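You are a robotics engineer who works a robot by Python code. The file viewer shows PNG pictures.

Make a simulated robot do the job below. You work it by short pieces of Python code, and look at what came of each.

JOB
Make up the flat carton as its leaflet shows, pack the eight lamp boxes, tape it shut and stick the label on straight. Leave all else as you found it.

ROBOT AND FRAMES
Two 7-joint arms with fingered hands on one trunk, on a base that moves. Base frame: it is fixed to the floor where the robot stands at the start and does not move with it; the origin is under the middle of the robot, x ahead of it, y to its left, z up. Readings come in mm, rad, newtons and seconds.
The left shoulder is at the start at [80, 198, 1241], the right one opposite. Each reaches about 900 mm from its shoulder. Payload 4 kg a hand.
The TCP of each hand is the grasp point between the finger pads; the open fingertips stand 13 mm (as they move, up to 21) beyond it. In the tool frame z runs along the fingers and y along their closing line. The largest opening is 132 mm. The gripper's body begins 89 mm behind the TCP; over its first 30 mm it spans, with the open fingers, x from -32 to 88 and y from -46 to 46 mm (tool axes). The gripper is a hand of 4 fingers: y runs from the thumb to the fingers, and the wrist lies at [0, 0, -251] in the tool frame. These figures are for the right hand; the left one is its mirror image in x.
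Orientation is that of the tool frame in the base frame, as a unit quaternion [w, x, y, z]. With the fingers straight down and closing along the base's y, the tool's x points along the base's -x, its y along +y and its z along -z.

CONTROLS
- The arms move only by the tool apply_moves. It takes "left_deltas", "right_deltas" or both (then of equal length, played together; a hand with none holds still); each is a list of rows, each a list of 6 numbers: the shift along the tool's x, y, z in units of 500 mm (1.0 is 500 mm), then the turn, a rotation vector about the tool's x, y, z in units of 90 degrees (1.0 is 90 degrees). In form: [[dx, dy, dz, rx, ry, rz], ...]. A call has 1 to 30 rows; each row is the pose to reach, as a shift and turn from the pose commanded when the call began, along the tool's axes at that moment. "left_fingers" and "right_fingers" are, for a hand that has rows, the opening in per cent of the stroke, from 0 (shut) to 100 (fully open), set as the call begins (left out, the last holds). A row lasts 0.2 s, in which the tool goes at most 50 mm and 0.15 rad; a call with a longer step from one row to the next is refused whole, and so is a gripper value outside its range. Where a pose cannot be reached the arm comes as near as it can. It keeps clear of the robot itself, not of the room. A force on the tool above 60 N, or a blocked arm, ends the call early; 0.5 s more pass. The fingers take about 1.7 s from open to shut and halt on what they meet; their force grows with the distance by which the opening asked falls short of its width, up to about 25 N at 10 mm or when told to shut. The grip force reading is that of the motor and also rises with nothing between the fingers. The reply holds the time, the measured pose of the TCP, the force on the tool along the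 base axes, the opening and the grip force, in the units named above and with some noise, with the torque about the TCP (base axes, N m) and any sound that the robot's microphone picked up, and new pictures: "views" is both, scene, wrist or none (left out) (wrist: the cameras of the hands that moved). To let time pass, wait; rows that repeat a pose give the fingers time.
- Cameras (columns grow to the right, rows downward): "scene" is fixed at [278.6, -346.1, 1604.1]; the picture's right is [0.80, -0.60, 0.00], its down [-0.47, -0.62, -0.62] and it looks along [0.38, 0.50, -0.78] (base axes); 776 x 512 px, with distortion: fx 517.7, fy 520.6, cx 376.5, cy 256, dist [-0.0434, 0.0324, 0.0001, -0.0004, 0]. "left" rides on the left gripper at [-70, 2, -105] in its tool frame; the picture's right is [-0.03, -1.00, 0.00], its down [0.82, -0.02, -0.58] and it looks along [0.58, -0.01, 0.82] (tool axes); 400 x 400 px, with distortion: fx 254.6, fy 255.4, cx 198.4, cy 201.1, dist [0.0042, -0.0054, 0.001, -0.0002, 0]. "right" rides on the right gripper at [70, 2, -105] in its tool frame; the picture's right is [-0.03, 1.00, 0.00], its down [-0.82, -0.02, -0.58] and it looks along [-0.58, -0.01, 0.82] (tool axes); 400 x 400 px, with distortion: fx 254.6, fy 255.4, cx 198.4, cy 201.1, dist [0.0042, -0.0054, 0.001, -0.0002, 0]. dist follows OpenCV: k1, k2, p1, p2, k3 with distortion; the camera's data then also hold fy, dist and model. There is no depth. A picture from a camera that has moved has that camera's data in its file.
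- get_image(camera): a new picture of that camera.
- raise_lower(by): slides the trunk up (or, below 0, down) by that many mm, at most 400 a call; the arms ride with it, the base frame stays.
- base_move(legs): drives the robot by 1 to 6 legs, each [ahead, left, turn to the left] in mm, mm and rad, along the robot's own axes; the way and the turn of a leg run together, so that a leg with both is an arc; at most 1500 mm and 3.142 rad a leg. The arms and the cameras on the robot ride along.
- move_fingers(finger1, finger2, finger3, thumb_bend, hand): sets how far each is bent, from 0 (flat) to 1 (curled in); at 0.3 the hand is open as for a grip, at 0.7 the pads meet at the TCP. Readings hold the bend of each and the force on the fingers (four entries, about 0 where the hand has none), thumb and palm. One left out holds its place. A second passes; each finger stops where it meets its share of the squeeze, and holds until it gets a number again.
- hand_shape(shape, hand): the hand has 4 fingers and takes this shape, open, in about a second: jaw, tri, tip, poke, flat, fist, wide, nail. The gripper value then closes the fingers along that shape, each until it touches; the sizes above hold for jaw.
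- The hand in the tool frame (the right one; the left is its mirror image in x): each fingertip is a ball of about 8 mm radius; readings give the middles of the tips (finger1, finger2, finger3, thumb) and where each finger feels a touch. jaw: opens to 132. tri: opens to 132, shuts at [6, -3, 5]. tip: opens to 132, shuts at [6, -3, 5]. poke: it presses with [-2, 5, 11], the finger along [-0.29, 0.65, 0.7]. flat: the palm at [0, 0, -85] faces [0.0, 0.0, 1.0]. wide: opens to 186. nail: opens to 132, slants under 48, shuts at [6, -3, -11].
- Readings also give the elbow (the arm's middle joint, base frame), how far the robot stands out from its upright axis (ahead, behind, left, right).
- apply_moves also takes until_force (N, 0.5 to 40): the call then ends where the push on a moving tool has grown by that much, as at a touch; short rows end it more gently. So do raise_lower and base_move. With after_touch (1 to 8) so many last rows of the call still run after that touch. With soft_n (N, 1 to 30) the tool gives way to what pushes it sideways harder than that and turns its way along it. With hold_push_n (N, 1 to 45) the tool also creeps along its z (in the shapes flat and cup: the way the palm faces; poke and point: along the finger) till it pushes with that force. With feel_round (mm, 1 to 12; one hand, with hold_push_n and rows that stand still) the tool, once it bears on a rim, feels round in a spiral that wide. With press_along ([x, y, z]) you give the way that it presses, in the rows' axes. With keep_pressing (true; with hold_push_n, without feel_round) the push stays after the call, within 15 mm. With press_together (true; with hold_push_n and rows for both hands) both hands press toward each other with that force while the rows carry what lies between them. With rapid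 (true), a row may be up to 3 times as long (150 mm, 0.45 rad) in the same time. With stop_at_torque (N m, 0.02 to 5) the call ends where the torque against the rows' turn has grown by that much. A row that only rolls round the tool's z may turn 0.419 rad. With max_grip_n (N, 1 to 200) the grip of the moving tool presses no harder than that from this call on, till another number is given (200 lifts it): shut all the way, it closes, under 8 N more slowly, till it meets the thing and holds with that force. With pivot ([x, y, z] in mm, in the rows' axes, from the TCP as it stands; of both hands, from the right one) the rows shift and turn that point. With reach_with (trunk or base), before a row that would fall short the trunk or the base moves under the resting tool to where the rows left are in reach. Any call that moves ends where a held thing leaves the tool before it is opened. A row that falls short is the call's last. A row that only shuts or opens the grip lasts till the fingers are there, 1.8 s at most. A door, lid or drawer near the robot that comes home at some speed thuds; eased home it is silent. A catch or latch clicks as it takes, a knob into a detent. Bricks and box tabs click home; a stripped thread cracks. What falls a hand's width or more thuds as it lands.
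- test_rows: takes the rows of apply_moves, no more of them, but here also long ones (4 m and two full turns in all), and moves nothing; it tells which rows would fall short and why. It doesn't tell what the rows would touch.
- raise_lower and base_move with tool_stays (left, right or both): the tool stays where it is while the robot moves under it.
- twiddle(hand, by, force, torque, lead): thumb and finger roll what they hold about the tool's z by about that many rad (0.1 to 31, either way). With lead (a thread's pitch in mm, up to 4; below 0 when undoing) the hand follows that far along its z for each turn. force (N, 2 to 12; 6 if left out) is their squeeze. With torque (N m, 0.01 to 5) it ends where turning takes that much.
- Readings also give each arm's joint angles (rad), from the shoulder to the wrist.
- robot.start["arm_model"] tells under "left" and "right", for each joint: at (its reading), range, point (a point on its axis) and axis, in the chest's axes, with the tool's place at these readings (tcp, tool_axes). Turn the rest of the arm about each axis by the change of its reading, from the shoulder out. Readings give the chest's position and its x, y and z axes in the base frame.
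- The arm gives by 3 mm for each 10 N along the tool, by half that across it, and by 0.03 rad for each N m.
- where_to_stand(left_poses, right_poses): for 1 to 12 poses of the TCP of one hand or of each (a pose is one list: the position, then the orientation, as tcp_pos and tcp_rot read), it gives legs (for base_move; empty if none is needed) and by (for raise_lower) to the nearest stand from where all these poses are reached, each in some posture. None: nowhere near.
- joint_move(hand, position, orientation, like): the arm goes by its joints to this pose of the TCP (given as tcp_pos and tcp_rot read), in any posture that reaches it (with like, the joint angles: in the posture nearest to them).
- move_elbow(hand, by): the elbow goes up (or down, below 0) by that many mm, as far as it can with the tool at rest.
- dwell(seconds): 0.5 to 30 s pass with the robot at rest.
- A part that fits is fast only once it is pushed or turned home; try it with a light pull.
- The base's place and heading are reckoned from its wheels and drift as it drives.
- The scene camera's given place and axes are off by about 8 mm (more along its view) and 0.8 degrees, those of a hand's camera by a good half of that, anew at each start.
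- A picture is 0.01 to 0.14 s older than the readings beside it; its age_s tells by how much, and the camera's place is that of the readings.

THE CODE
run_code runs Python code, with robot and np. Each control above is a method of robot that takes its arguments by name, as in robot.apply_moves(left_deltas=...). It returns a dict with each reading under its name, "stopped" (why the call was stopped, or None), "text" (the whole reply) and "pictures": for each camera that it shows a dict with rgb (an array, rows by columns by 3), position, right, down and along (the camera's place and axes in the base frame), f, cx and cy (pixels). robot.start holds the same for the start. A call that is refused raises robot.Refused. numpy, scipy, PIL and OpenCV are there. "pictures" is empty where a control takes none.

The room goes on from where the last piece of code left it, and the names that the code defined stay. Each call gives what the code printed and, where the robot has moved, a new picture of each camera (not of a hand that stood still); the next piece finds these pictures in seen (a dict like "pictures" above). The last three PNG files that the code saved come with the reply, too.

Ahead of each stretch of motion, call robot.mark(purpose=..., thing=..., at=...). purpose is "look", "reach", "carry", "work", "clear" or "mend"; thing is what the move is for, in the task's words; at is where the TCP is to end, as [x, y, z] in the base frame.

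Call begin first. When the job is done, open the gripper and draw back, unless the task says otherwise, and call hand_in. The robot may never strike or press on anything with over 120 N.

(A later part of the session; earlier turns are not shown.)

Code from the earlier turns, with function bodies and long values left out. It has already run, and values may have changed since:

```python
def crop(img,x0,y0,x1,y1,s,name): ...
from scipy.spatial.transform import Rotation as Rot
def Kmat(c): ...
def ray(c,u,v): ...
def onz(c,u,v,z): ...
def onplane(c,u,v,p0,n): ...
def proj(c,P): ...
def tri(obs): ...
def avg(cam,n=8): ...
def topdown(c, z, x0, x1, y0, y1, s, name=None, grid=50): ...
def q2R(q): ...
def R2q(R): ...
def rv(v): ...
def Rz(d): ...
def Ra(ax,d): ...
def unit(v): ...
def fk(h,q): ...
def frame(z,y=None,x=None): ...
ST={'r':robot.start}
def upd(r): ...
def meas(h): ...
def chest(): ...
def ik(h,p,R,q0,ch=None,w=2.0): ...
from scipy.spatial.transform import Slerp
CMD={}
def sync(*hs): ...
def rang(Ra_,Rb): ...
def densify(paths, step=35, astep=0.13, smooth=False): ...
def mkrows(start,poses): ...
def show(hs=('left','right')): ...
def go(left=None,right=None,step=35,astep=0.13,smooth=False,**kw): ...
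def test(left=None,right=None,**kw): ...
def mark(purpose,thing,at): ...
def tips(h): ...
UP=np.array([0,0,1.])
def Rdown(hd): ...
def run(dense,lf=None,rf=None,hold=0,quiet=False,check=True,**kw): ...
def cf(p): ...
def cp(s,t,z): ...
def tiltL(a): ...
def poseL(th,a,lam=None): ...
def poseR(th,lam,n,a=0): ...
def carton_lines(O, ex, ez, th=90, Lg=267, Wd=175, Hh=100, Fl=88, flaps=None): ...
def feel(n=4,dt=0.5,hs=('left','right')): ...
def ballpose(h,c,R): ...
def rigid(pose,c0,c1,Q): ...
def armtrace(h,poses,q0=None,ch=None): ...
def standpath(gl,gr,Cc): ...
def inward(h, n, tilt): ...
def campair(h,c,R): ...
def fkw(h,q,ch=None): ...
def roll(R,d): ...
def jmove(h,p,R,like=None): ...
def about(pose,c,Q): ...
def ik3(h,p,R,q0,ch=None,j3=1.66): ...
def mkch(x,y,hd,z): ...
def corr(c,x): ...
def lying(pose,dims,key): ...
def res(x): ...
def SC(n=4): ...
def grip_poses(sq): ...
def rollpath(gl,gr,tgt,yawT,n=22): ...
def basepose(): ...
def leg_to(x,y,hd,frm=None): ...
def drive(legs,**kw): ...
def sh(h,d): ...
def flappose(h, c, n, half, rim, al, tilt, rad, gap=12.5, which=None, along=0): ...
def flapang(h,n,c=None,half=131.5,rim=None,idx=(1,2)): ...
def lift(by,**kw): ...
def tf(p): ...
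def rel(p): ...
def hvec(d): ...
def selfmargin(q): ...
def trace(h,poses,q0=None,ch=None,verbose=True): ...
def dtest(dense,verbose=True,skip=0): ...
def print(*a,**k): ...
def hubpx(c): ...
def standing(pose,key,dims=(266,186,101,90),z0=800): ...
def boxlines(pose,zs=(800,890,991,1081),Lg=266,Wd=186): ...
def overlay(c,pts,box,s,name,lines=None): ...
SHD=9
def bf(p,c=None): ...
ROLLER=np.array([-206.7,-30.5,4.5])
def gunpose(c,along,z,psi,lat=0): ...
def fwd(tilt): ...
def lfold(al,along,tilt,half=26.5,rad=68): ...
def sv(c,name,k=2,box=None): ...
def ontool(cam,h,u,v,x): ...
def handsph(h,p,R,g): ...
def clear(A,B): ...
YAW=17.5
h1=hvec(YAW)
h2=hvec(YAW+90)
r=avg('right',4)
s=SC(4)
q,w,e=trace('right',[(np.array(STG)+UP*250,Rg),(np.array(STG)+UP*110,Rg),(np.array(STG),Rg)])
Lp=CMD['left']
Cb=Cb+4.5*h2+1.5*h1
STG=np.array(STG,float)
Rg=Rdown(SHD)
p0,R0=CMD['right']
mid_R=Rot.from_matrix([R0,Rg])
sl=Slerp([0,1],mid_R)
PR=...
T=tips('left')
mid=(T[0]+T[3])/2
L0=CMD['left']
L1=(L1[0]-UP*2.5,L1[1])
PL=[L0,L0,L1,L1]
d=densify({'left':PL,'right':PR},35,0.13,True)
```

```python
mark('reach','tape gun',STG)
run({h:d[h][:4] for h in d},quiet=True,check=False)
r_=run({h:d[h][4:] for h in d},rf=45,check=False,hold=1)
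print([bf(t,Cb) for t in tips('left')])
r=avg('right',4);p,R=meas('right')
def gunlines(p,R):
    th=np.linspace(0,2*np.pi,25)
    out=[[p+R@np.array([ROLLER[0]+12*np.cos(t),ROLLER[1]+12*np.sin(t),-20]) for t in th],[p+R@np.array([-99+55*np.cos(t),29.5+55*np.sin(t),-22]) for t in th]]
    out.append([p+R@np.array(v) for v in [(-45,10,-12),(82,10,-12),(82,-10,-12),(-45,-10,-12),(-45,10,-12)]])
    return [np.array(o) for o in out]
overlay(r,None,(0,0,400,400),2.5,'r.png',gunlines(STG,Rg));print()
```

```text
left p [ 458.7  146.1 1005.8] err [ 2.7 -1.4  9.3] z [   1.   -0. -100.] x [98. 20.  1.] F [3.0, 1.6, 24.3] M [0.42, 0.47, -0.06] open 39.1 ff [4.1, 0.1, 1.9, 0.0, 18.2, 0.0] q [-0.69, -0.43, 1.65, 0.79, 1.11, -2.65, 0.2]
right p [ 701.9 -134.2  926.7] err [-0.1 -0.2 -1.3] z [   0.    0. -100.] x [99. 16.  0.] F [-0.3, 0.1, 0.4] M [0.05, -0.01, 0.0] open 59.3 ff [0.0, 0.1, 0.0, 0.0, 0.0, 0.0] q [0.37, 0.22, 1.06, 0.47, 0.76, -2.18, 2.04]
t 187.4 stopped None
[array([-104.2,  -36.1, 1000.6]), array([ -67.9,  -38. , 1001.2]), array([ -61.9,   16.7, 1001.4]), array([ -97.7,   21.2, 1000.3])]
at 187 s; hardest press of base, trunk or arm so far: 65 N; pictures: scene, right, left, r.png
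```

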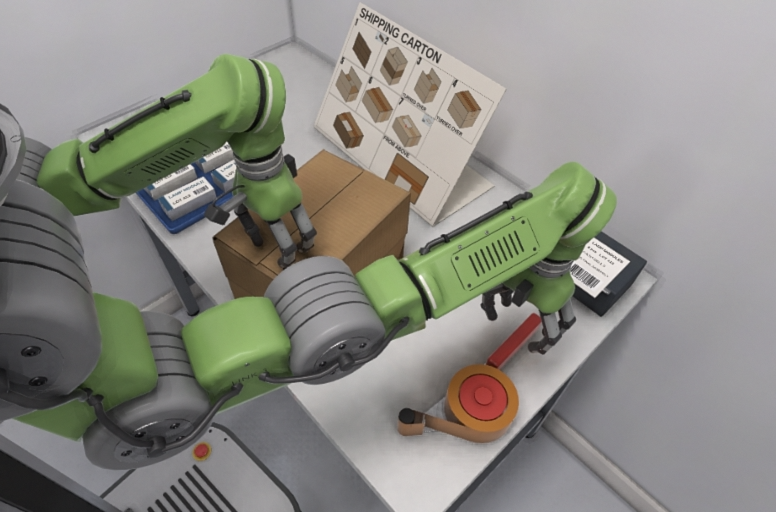

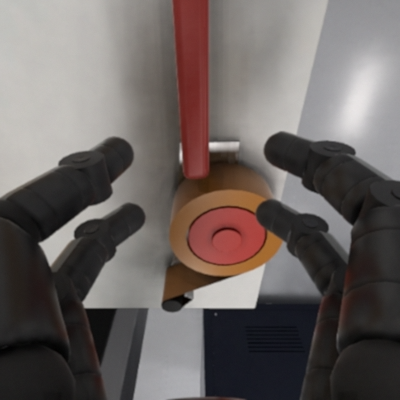

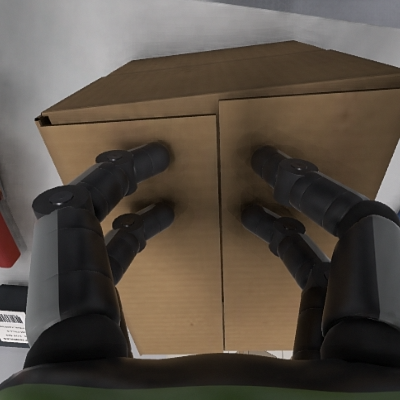

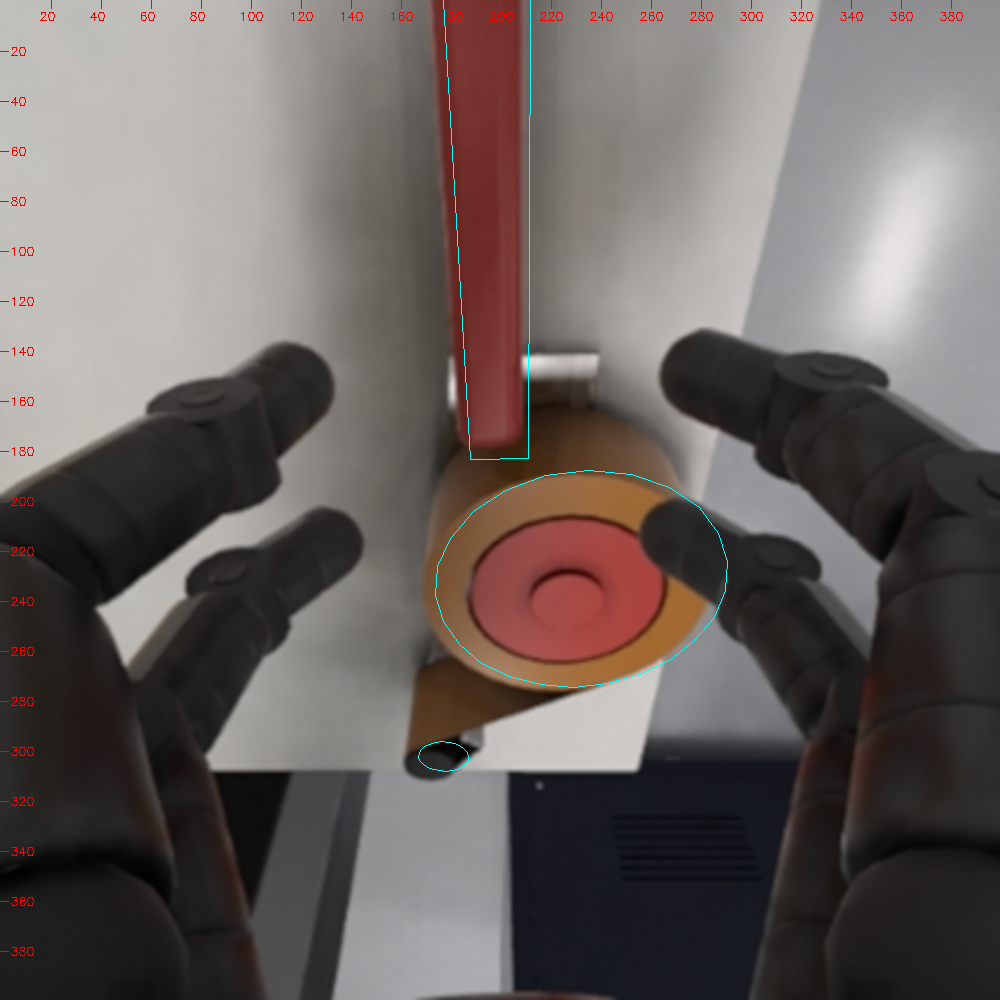

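```python
STG=STG+np.array([-3.2,2.2,0]);SHD=8.1;Rg=Rdown(SHD)
mark('reach','tape gun',STG)
go(right=[(STG+UP*30,Rg),(STG,Rg)],step=30,smooth=True,quiet=True)
r_=go(right=[(STG,Rg)],rf=0,max_grip_n=200,hold=1)
print(ST['r']['right_fingertips'])
r=avg('right',4);overlay(r,None,(0,0,400,400),2.5,'r.png',gunlines(*meas('right')));print()
```

```text
right p [ 700.8 -130.7  832.5] err [ 2.   1.1 -0.5] z [   0.   -0. -100.] x [99. 14.  0.] F [-0.1, 0.0, 0.1] M [0.01, -0.06, 0.0] open 16.6 ff [22.3, 22.6, 20.9, 0.1, 23.8, 0.0] q [0.37, 0.24, 0.83, 0.48, 0.6, -1.88, 1.9]
t 191.7 stopped None
[[17.7, 17.1, 5.3], [-18.6, 17.5, 5.3], [-18.1, -15.7, 5.0], [18.4, -15.1, 5.4]]
at 192 s; hardest press of base, trunk or arm so far: 65 N; pictures: scene, right, r.png
```

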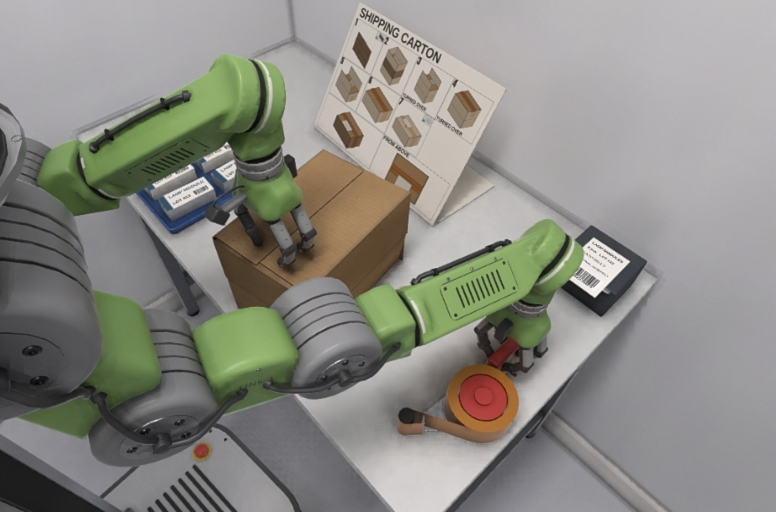

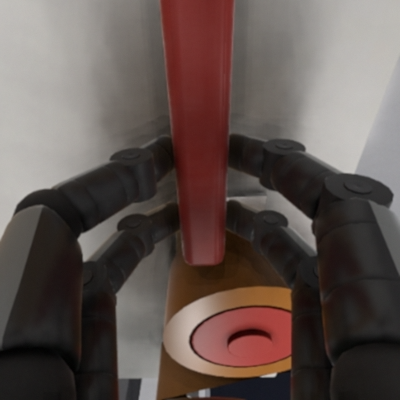

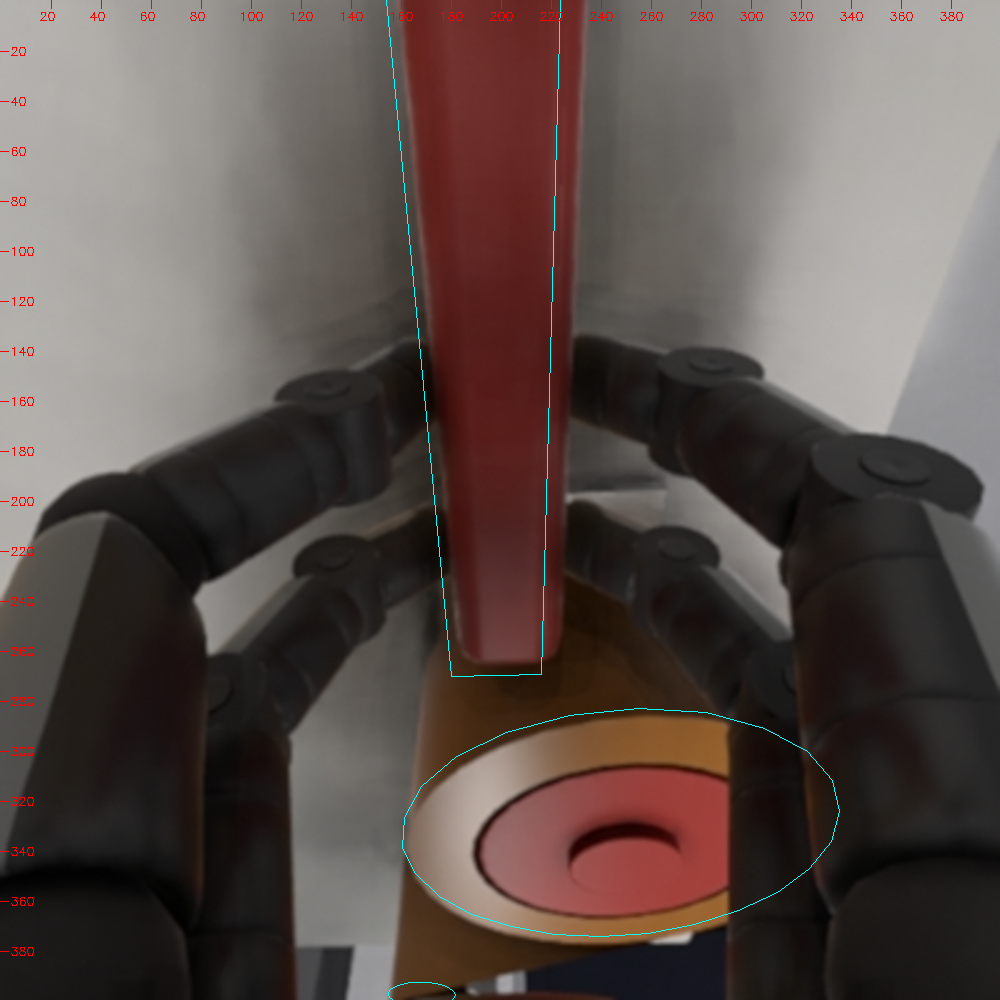

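```python
ROLLER=np.array([-208.5,-29.7,4.5])
th=np.linspace(0,2*np.pi,16,endpoint=False)
GP=np.array([[ROLLER[0]+12*np.cos(t),ROLLER[1]+12*np.sin(t),z] for t in th for z in(-22,32)]+[[-100+55*np.cos(t),29.5+55*np.sin(t),z] for t in th for z in(-24,32)]+[[85,0,0],[-195,-2,-22],[-195,-2,32]])
def gunclear(p,R,C=None,top=992):
    C=Cb if C is None else C
    P=p+GP@R.T;B=np.array([bf(q,C) for q in P])
    dd=np.maximum(np.abs(B-[0,0,(800+top)/2])-[133,93,(top-800)/2],0);dc=np.linalg.norm(dd,axis=1).min()
    lf_=np.where(P[:,1]>140,(790+(P[:,2]-800)*0.55-P[:,0])*0.87,999).min()
    return round(dc),round(P[:,2].min()-800),round(lf_)
sync('right');p0,R0=CMD['right']
A=gunpose(Cb,166,945,91,-150);Bp=gunpose(Cb,158,932,91,0)
sl=Slerp([0,1],Rot.from_matrix([R0,A[1]]))
PR=[(p0+UP*45,R0),(np.array([725,-110,985.]),sl(0.3).as_matrix()),(np.array([752,-20,1110.]),sl(0.75).as_matrix()),gunpose(Cb,164,942,91,-105),Bp]
d=densify({'right':PR},35,0.12,True)
for a in d['right']: print(np.round(a[0]),gunclear(*a),end=' | ')
print();trace('right',d['right'][::2]);print(dtest(d))
```

```text
[ 701. -131.  868.] (177, 36, 999) | [ 702. -130.  895.] (185, 53, 999) | [ 705. -128.  916.] (196, 62, 999) | [ 710. -125.  936.] (205, 68, 999) | [ 715. -120.  953.] (212, 73, 999) | [ 721. -115.  970.] (218, 77, 999) | [ 725. -109.  987.] (220, 80, 999) | [ 729. -103. 1004.] (217, 83, 999) | [ 733.  -96. 1021.] (212, 87, 999) | [ 737.  -88. 1037.] (206, 90, 999) | [ 741.  -78. 1053.] (198, 93, 999) | [ 744.  -67. 1068.] (188, 97, 999) | [ 747.  -54. 1082.] (178, 101, 999) | [ 750.  -40. 1095.] (165, 104, 999) | [ 752.  -24. 1107.] (151, 108, 999) | [ 753.   -4. 1118.] (132, 112, 999) | [ 754.   27. 1130.] (103, 118, 999) | [ 755.   64. 1140.] (67, 124, 999) | [ 756.  102. 1147.] (23, 129, 80) | [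 756.  137. 1150.] (20, 130, 82) | [ 750.  169. 1149.] (23, 129, 72) | [ 736.  201. 1146.] (20, 126, 83) | [ 719.  233. 1140.] (13, 120, 95) | 
right q [  36   25  118    3   54 -176  184] err 0 0.00 m 0.83 elbow [ 403.  -91. 1188.] wrist [ 700. -130. 1120.] wloc [ 558. -379. -218.]
right q [  43   17  136    3   73 -184  169] err 0 0.00 m 0.76 elbow [ 387. -102. 1202.] wrist [ 685. -162. 1165.] wloc [ 536. -407. -173.]
right q [  50   19  139    3   95 -190  151] err 0 0.00 m 0.77 elbow [ 385. -116. 1212.] wrist [ 680. -197. 1190.] wloc [ 523. -440. -148.]
right q [  56   26  135    3  118 -198  138] err 0 0.00 m 0.84 elbow [ 391. -130. 1218.] wrist [ 682. -228. 1204.] wloc [ 518. -471. -134.]
right q [  60   36  125    3  142 -209  128] err 0 0.00 m 0.91 elbow [ 403. -144. 1224.] wrist [ 689. -254. 1211.] wloc [ 519. -497. -126.]
right q [  61   48  111    3  166 -219  120] err 0 0.00 m 1.02 elbow [ 420. -155. 1230.] wrist [ 704. -269. 1212.] wloc [ 530. -516. -126.]
right q [  60   63   93    3  188 -230  113] err 0 0.00 m 1.18 elbow [ 441. -160. 1236.] wrist [ 726. -272. 1206.] wloc [ 551. -523. -132.]
right q [  57   80   69    3  209 -239  105] err 0 0.00 m 1.37 elbow [ 467. -160. 1244.] wrist [ 752. -260. 1193.] wloc [ 579. -518. -144.]
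right q [  49   99   41    3  226 -245   94] err 0 0.00 m 1.57 elbow [ 494. -142. 1255.] wrist [ 782. -218. 1179.] wloc [ 618. -483. -159.]
right q [  36  126  -14   29  240 -246   85] err 3 0.02 m 1.85 elbow [ 517. -104. 1247.] wrist [ 810. -142. 1164.] wloc [ 662. -416. -174.]
right q [  25  126  -18   31  238 -235   71] err 6 0.03 m 1.85 elbow [ 518.  -68. 1241.] wrist [ 812.  -73. 1153.] wloc [ 680. -349. -184.]
right q [  14   99   30    8  232 -222   61] err 0 0.00 m 1.59 elbow [ 503.  -34. 1236.] wrist [ 794.   -7. 1140.] wloc [ 677. -281. -198.]
TEST: right hand would fall short: row 19, 20, 21 (row 19: the arm is stretched; short by 7.0 mm and 0.017 rad; another posture of the arm reaches the last pose; with reach_with the robot looks for a place from which the rows are in reach)
right fingertips at the last pose, as now bent (base frame): [[734.0, 241.0, 1160.0], [733.0, 241.0, 1124.0], [703.0, 230.0, 1125.0], [703.0, 231.0, 1161.0]]
False
at 192 s; hardest press of base, trunk or arm so far: 65 N; pictures: scene
```

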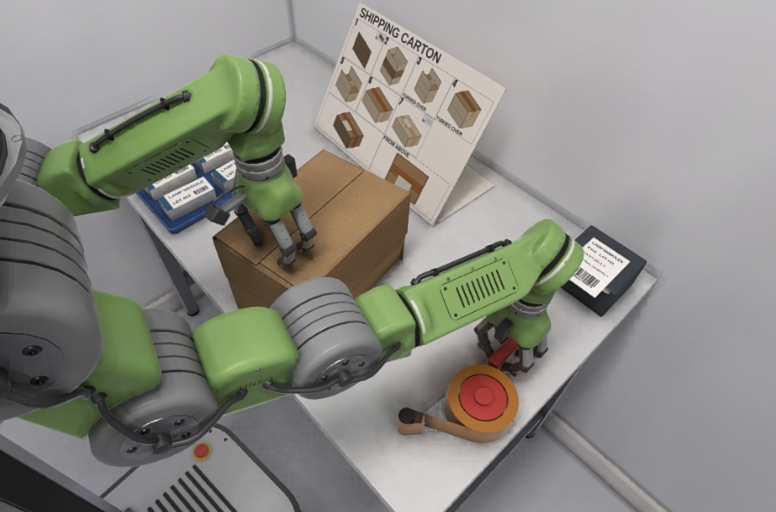

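```python
PR=[(p0+UP*45,R0),(np.array([705,-100,1010.]),sl(0.3).as_matrix()),(np.array([722,20,1175.]),sl(0.75).as_matrix()),gunpose(Cb,158,1015,89,-50),gunpose(Cb,162,980,90,-3),gunpose(Cb,158,932,91,0)]
d=densify({'right':PR},35,0.12,True)
for a in d['right']: print(np.round(a[0]),gunclear(*a),end=' | ')
print();trace('right',d['right'][::2]);ok=dtest(d);print(ok)
```

```text
[ 701. -131.  868.] (177, 36, 999) | [ 701. -130.  898.] (185, 56, 999) | [ 701. -127.  924.] (194, 69, 999) | [ 702. -121.  948.] (200, 80, 999) | [ 703. -114.  971.] (204, 90, 999) | [ 704. -106.  993.] (206, 98, 999) | [ 705.  -98. 1015.] (203, 106, 999) | [ 707.  -89. 1037.] (197, 115, 999) | [ 709.  -78. 1060.] (188, 124, 999) | [ 711.  -66. 1082.] (180, 133, 999) | [ 713.  -52. 1104.] (171, 142, 999) | [ 716.  -36. 1125.] (161, 151, 999) | [ 718.  -19. 1144.] (152, 160, 999) | [ 720.   -0. 1160.] (137, 167, 999) | [ 722.   20. 1175.] (115, 173, 999) | [ 723.   46. 1188.] (86, 180, 999) | [ 725.   79. 1202.] (51, 188, 999) | [ 726.  117. 1213.] (11, 196, 137) | [ 727.  153. 1221.] (10, 201, 128) | [ 727.  186. 1224.] (22, 203, 126) | [ 723.  220. 1205.] (18, 185, 121) | [ 720.  231. 1177.] (16, 157, 111) | [ 719.  233. 1140.] (13, 120, 95) | 
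right q [  36   25  118    3   54 -176  184] err 0 0.00 m 0.83 elbow [ 403.  -91. 1188.] wrist [ 700. -130. 1120.] wloc [ 558. -379. -218.]
right q [  43   15  140    3   74 -186  170] err 0 0.00 m 0.73 elbow [ 382. -101. 1205.] wrist [ 682. -162. 1172.] wloc [ 533. -406. -166.]
right q [  50   12  151    3   98 -195  155] err 0 0.00 m 0.70 elbow [ 371. -112. 1216.] wrist [ 667. -193. 1207.] wloc [ 512. -433. -131.]
right q [  55   14  153    3  124 -206  145] err 0 0.00 m 0.72 elbow [ 370. -122. 1225.] wrist [ 661. -219. 1231.] wloc [ 500. -457. -107.]
right q [  59   21  149    3  150 -219  140] err 0 0.00 m 0.77 elbow [ 377. -132. 1233.] wrist [ 665. -239. 1249.] wloc [ 499. -477.  -89.]
right q [  59   31  141    3  177 -231  138] err 0 0.00 m 0.87 elbow [ 391. -138. 1239.] wrist [ 678. -246. 1260.] wloc [ 510. -487.  -78.]
right q [  57   42  129    3  201 -239  135] err 0 0.00 m 0.99 elbow [ 410. -138. 1245.] wrist [ 699. -240. 1263.] wloc [ 532. -485.  -75.]
right q [  51   53  115    3  221 -244  129] err 0 0.00 m 1.12 elbow [ 431. -132. 1248.] wrist [ 726. -218. 1256.] wloc [ 563. -471.  -81.]
right q [  41   64  100    3  233 -242  116] err 0 0.00 m 1.22 elbow [ 453. -110. 1252.] wrist [ 755. -166. 1248.] wloc [ 603. -426.  -90.]
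right q [  28   81   76    3  242 -237   96] err 0 0.00 m 1.40 elbow [ 482.  -76. 1259.] wrist [ 788.  -90. 1235.] wloc [ 652. -360. -103.]
right q [  16   92   56    3  238 -227   76] err 0 0.00 m 1.51 elbow [ 496.  -41. 1258.] wrist [ 798.  -20. 1205.] wloc [ 678. -294. -132.]
right q [  14   99   30    8  232 -222   61] err 0 0.00 m 1.59 elbow [ 503.  -34. 1236.] wrist [ 794.   -7. 1140.] wloc [ 677. -281. -198.]
True
at 192 s; hardest press of base, trunk or arm so far: 65 N; pictures: scene
```

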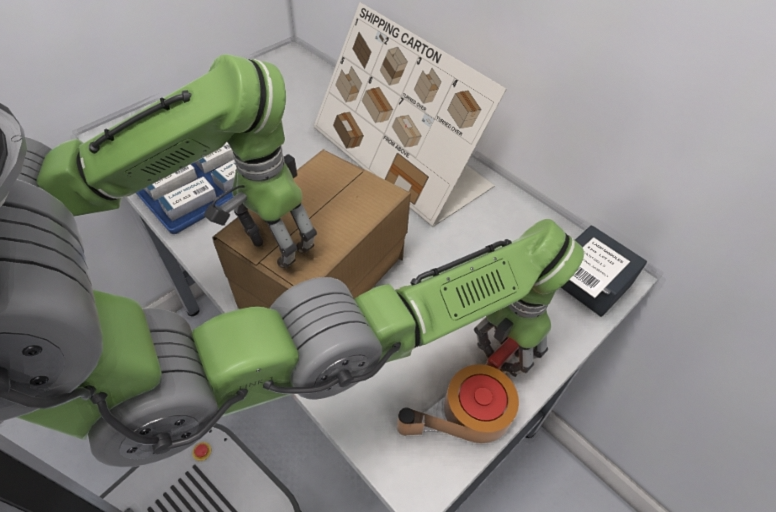

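```python
PR=[(p0+UP*45,R0),(np.array([705,-100,1015.]),sl(0.3).as_matrix()),(np.array([722,20,1195.]),sl(0.75).as_matrix()),gunpose(Cb,158,1035,89,-55),gunpose(Cb,161,1005,90,0)]
d=densify({'right':PR},38,0.125,True)
print(min(gunclear(*a)[0] for a in d['right']))
mark('carry','tape gun to the far wall of the carton',gunpose(Cb,158,932,91,0)[0])
r_=run(d,hold=2);show(('left',))
s=SC(4);l=avg('left',4);r=avg('right',4)
def gunl(p,R):
    th=np.linspace(0,2*np.pi,25)
    return [np.array([p+R@np.array([ROLLER[0]+12*np.cos(t),ROLLER[1]+12*np.sin(t),z]) for t in th]) for z in(-20,29)]+[np.array([p+R@np.array([-100+55*np.cos(t),29.5+55*np.sin(t),-22]) for t in th])]
def seam(C): return [np.array([C*[1,1,0]+h1*a+UP*992 for a in np.linspace(-133,133,12)])]
L=gunl(*meas('right'))+seam(Cb)+boxlines([Cb[0],Cb[1],YAW],zs=(890,992))
overlay(r,None,(0,200,400,400),2.5,'r.png',L);overlay(l,None,(100,250,340,400),4,'l.png',L);overlay(s,None,(200,40,480,320),3.6,'s.png',L);print()
```

```text
19
right p [ 719.1  228.6 1214.5] err [ 0.6 -3.9  1. ] z [-30.  95.  -0.] x [  0.   0. 100.] F [-0.7, -0.4, -4.2] M [-0.04, 0.09, 0.03] open 17.3 ff [23.9, 22.9, 22.9, 0.1, 24.0, 0.0] q [0.14, 0.84, 0.61, 0.17, 2.39, -2.25, 0.85]
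t 197.4 stopped None
left p [ 458.9  145.8 1005.4] err [ 2.9 -1.7  8.9] z [   1.   -0. -100.] x [98. 20.  1.] F [0.9, 0.9, 24.4] M [0.4, 0.4, 0.0] open 39.4 ff [4.4, 0.0, 4.0, 0.0, 15.5, 0.1] q [-0.69, -0.43, 1.67, 0.78, 1.11, -2.66, 0.21]
t 197.4 stopped None
at 197 s; hardest press of base, trunk or arm so far: 65 N; pictures: scene, right, r.png, l.png, s.png
```

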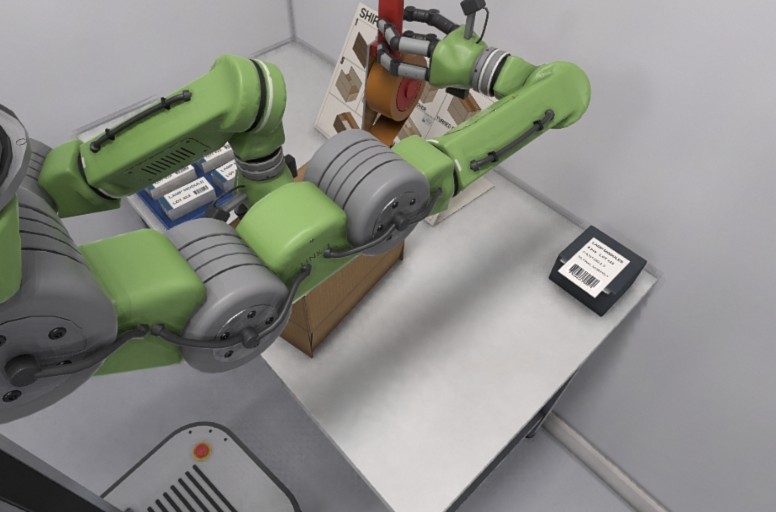

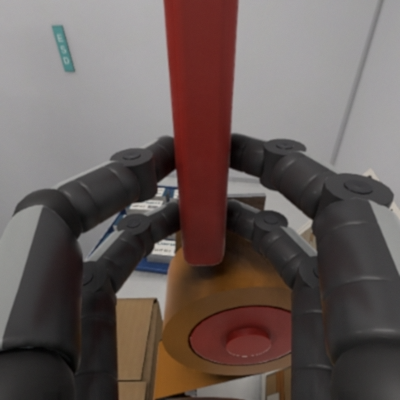

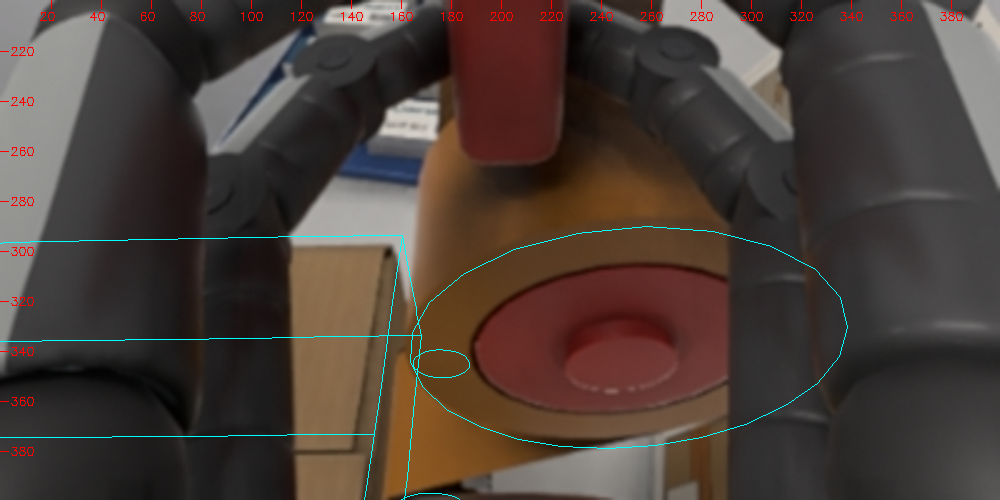

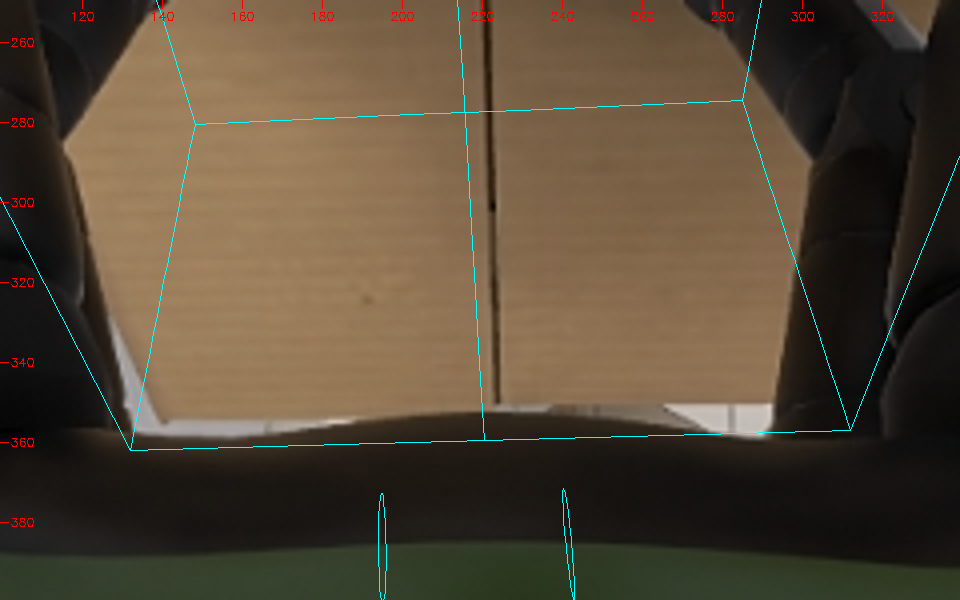

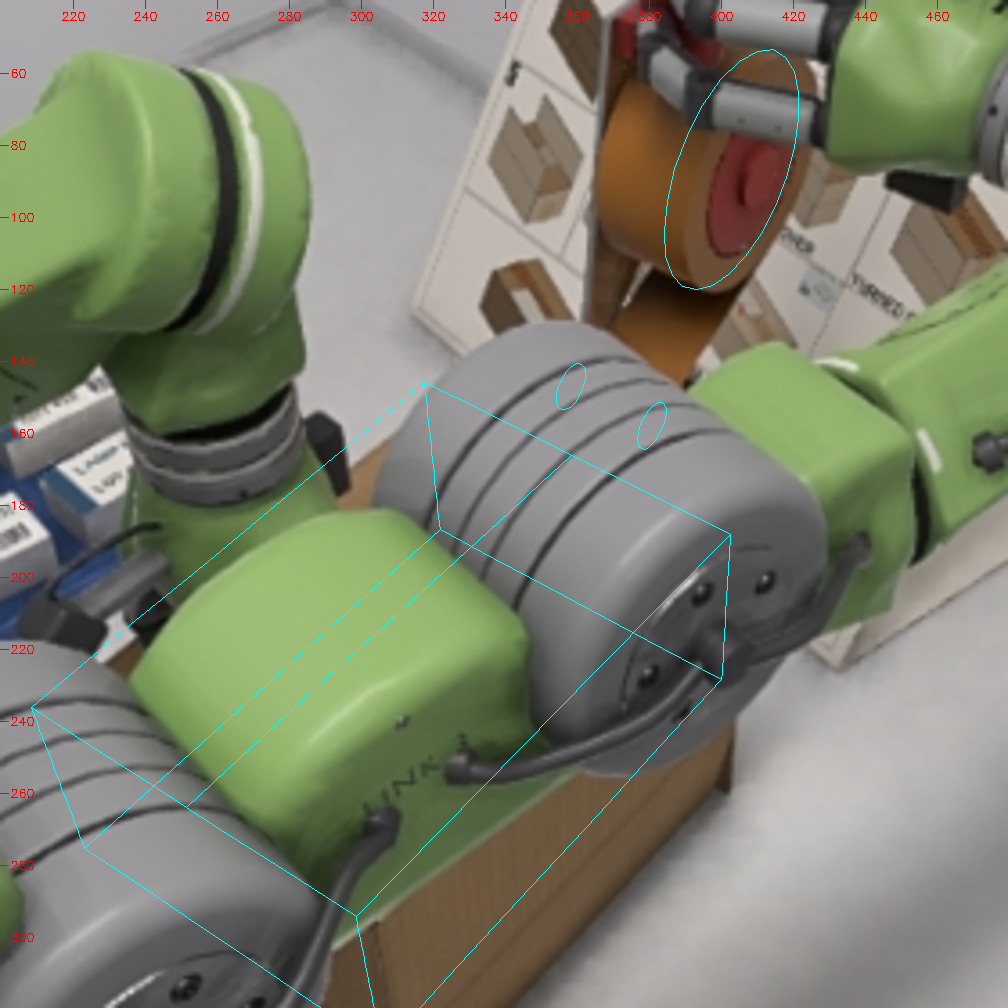

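```python
for uv in [(120,380.5),(144,380),(157,298),(120,297.5),(146,395)]: print(uv,bf(onz(r,*uv,992),Cb))
p,R=meas('right');print('roller',bf(p+R@ROLLER,Cb), R[:,2]@h1,R[:,2]@UP)
overlay(r,None,(100,280,220,400),8,'r.png',L);print()
```

```text
(120, 380.5) [104.4  -6.2 992. ]
(144, 380) [128.6  -6.  992. ]
(157, 298) [129.3  86.5 992. ]
(120, 297.5) [ 80.4  88.2 992. ]
(146, 395) [132.8 -18.6 992. ]
roller [ 160.1   -4.  1006. ] 0.0012738652721333316 -0.0008369288610468595
at 197 s; hardest press of base, trunk or arm so far: 65 N; pictures: r.png
```

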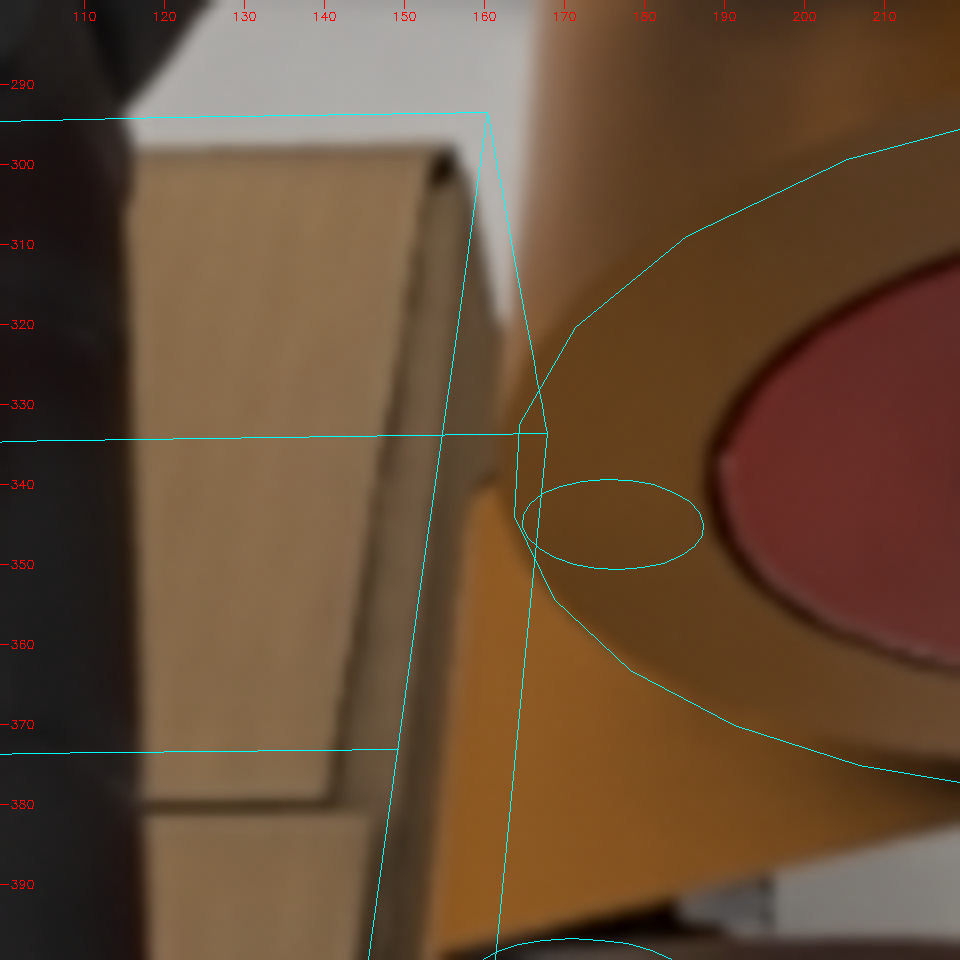

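```python
mark('work','tape the bottom seam: touch the far wall',gunpose(Cb,146,931,91)[0])
go(right=[gunpose(Cb,160,960,90.5),gunpose(Cb,156,931,91)],step=30,smooth=True,quiet=True)
show(('right',))
r_=go(right=[gunpose(Cb,138,931,91)],step=3,until_force=2.5)
p,R=meas('right');print('roller',bf(p+R@ROLLER,Cb));show(('left',));print(r_['text'][-600:])
```

```text
right p [ 717.3  229.1 1142.4] err [ 0.1 -3.   3.5] z [-30.  95.   1.] x [  2.  -0. 100.] F [0.1, 0.1, -3.7] M [-0.02, 0.05, 0.0] open 17.3 ff [23.5, 24.5, 23.5, 0.0, 24.1, 0.0] q [0.15, 0.9, 0.38, 0.18, 2.36, -2.25, 0.71]
t 198.5 stopped None
>> stopped in row 6 (right hand): the force on the tool changed by as much as was asked; the commanded pose now lies on the row's line, as far along as the tool got
STOP: stopped in row 6 (right hand): the force on the tool changed by as much as was asked; the commanded pose now lies on the row's line, as far along as the tool got
right p [ 702.7  224.7 1141.7] err [0. 0. 0.] z [-30.  95.   0.] x [  0.  -0. 100.] F [2.0, 0.2, -4.0] M [0.08, -0.25, -0.02] open 17.4 ff [22.7, 25.9, 20.9, 0.1, 26.0, 0.0] q [0.15, 0.73, 0.57, 0.22, 2.38, -2.26, 0.76]
t 200.4 stopped stopped in row 6 (right hand): the force on the tool changed by as much as was asked; the commanded pose now lies on the row's line, as far along as the tool got
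roller [143.   -2.  933.3]
left p [ 458.8  145.9 1011.2] err [ 2.8 -1.6 14.7] z [   2.   -0. -100.] x [98. 20.  2.] F [-0.1, 0.2, 6.4] M [-0.03, 0.07, -0.01] open 39.5 ff [3.3, 0.0, 2.5, 0.0, 0.3, 0.0] q [-0.7, -0.43, 1.7, 0.75, 1.12, -2.67, 0.22]
t 200.4 stopped stopped in row 6 (right hand): the force on the tool changed by as much as was asked; the commanded pose now lies on the row's line, as far along as the tool got
75, -2.258, 0.759]
right_elbow: [473.9, -40.2, 1194.2]
right joints allow a turn about the tool's z of: [2.269, -3.84]
trunk travel left (down, up): [-741.0, 99.0]
robot x, y, heading: [65.9, 112.7, 0.23]
stands out: [724.0, 275.0, 323.0, 340.0]
chest position: [74.0, 112.6, 1331.2]
chest axes: [[0.9737, 0.2277, -0.0029], [-0.2277, 0.9737, 0.0006], [0.0029, 0.0001, 1.0]]
hardest press of base, trunk or arm so far: 65 N
stops so far: 3
stopped in row 6 (right hand): the force on the tool changed by as much as was asked; the commanded pose now lies on the row's line, as far along as the tool got
at 200 s; hardest press of base, trunk or arm so far: 65 N; pictures: scene, right
```

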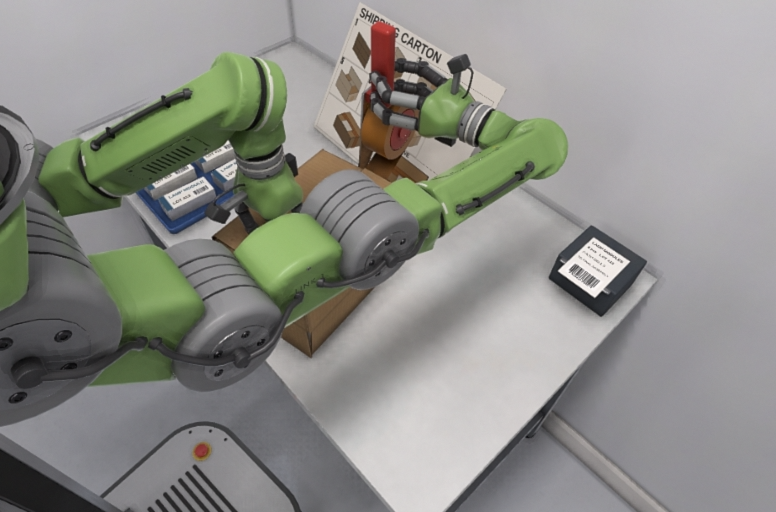

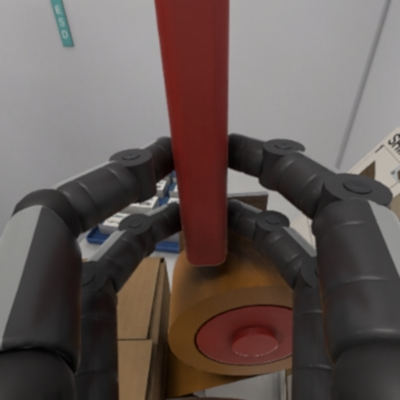

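```python
sync('left','right')
def roller(cmd=False):
    p,R=CMD['right'] if cmd else meas('right');return bf(p+R@ROLLER,Cb)
def gf():
    F=np.array(ST['r']['right_contact_force']);M=np.array(ST['r']['right_moment']);return dict(along=round(F@h1,1),lat=round(F@h2,1),up=round(F[2]+4.3,1),M2=round(M@h2,2))
L2=(CMD['left'][0]-UP*11.5,CMD['left'][1])
mark('work','tape the bottom seam: far wall tail',gunpose(Cb,140,992,91)[0])
go(left=[L2],right=[gunpose(Cb,139,932,91,0.5)],step=6,hold=1)
print(roller(),gf())
r_=go(right=[gunpose(Cb,139,960,91,0.5)],step=7,hold=1);print(roller(),gf());show(('left',))
```

```text
left p [ 458.6  145.8 1006.9] err [-0.2 -0.1  7.2] z [   2.   -1. -100.] x [98. 20.  2.] F [-3.9, 0.7, 24.6] M [0.04, 0.26, -0.02] open 40.8 ff [10.9, 0.1, 9.0, 0.1, 4.5, 0.0] q [-0.69, -0.43, 1.69, 0.76, 1.11, -2.66, 0.21]
right p [ 698.6  228.2 1140.4] err [-2.3  0.8  0.5] z [-30.  95.  -0.] x [  1.   1. 100.] F [3.6, 0.9, -3.3] M [0.14, -0.49, 0.08] open 17.4 ff [21.5, 28.0, 19.1, 0.1, 27.4, 0.1] q [0.14, 0.71, 0.59, 0.23, 2.37, -2.25, 0.78]
t 201.5 stopped None
[137.6   1.  932.3] {'along': np.float64(3.7), 'lat': np.float64(-0.2), 'up': np.float64(1.0), 'M2': np.float64(-0.51)}
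right p [ 700.8  228.3 1168.6] err [-0.1  0.9  0.7] z [-30.  95.  -0.] x [  2.   1. 100.] F [3.1, 1.1, -4.5] M [0.16, -0.48, 0.02] open 17.4 ff [21.6, 27.5, 19.0, 0.2, 27.5, 0.1] q [0.14, 0.69, 0.66, 0.24, 2.38, -2.25, 0.85]
t 203.1 stopped None
[138.9   0.7 960.7] {'along': np.float64(3.3), 'lat': np.float64(0.1), 'up': np.float64(-0.2), 'M2': np.float64(-0.51)}
left p [ 458.7  145.5 1007.2] err [-0.1 -0.4  7.5] z [   2.   -1. -100.] x [98. 20.  2.] F [-2.1, -0.8, 25.0] M [0.17, 0.27, 0.08] open 39.2 ff [8.6, 0.0, 10.0, 0.1, 5.9, 0.0] q [-0.7, -0.42, 1.69, 0.75, 1.11, -2.67, 0.21]
t 203.1 stopped None
at 203 s; hardest press of base, trunk or arm so far: 65 N; pictures: scene, right
```

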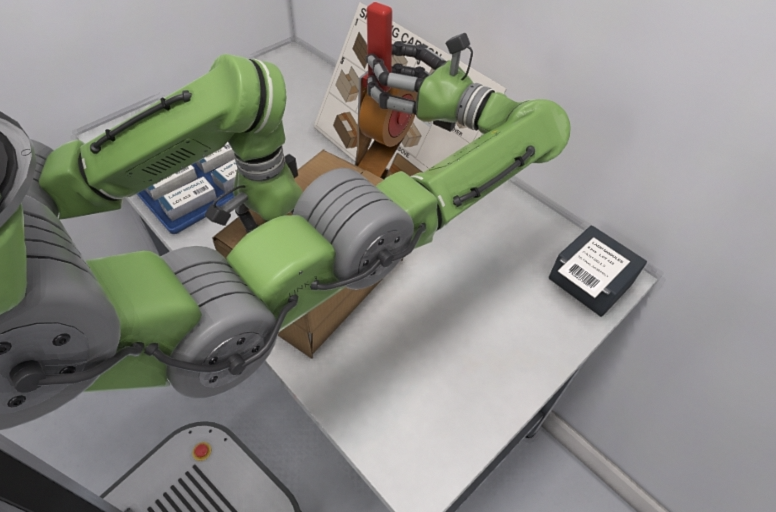

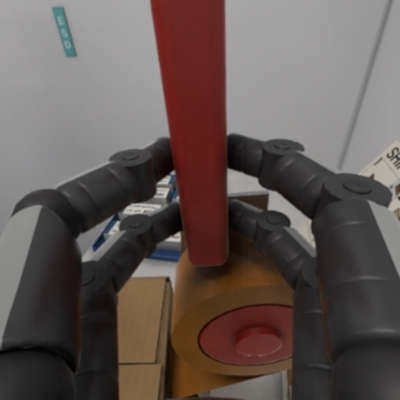

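```python
def meanF(h='right',n=2,dt=0.6):
    A=[]
    for i in range(n):
        r=upd(robot.dwell(seconds=dt));A.append(np.r_[r[h+'_contact_force'],r[h+'_moment']])
    A=np.mean(A,0);return A[:3],A[3:]
F,M=meanF();print(F@h1,F@h2,F[2],M@h1,M@h2,M[2])
s=SC(4);r=avg('right',4)
overlay(r,None,(100,240,300,400),5,'r.png');overlay(s,None,(320,90,440,210),8,'s.png');print(ST['r']['text'][-300:])
```

```text
2.965953306375768 0.4279263773111575 -4.1 0.06195589188516206 -0.5018580152400817 0.015
t (down, up): [-741.0, 99.0]
robot x, y, heading: [65.9, 112.7, 0.23]
stands out: [722.0, 275.0, 321.0, 335.0]
chest position: [71.6, 113.0, 1328.6]
chest axes: [[0.9737, 0.2278, -0.0015], [-0.2278, 0.9737, 0.0004], [0.0016, 0.0, 1.0]]
hardest press of base, trunk or arm so far: 65 N
stops so far: 3
at 204 s; hardest press of base, trunk or arm so far: 65 N; pictures: scene, right, r.png, s.png
```

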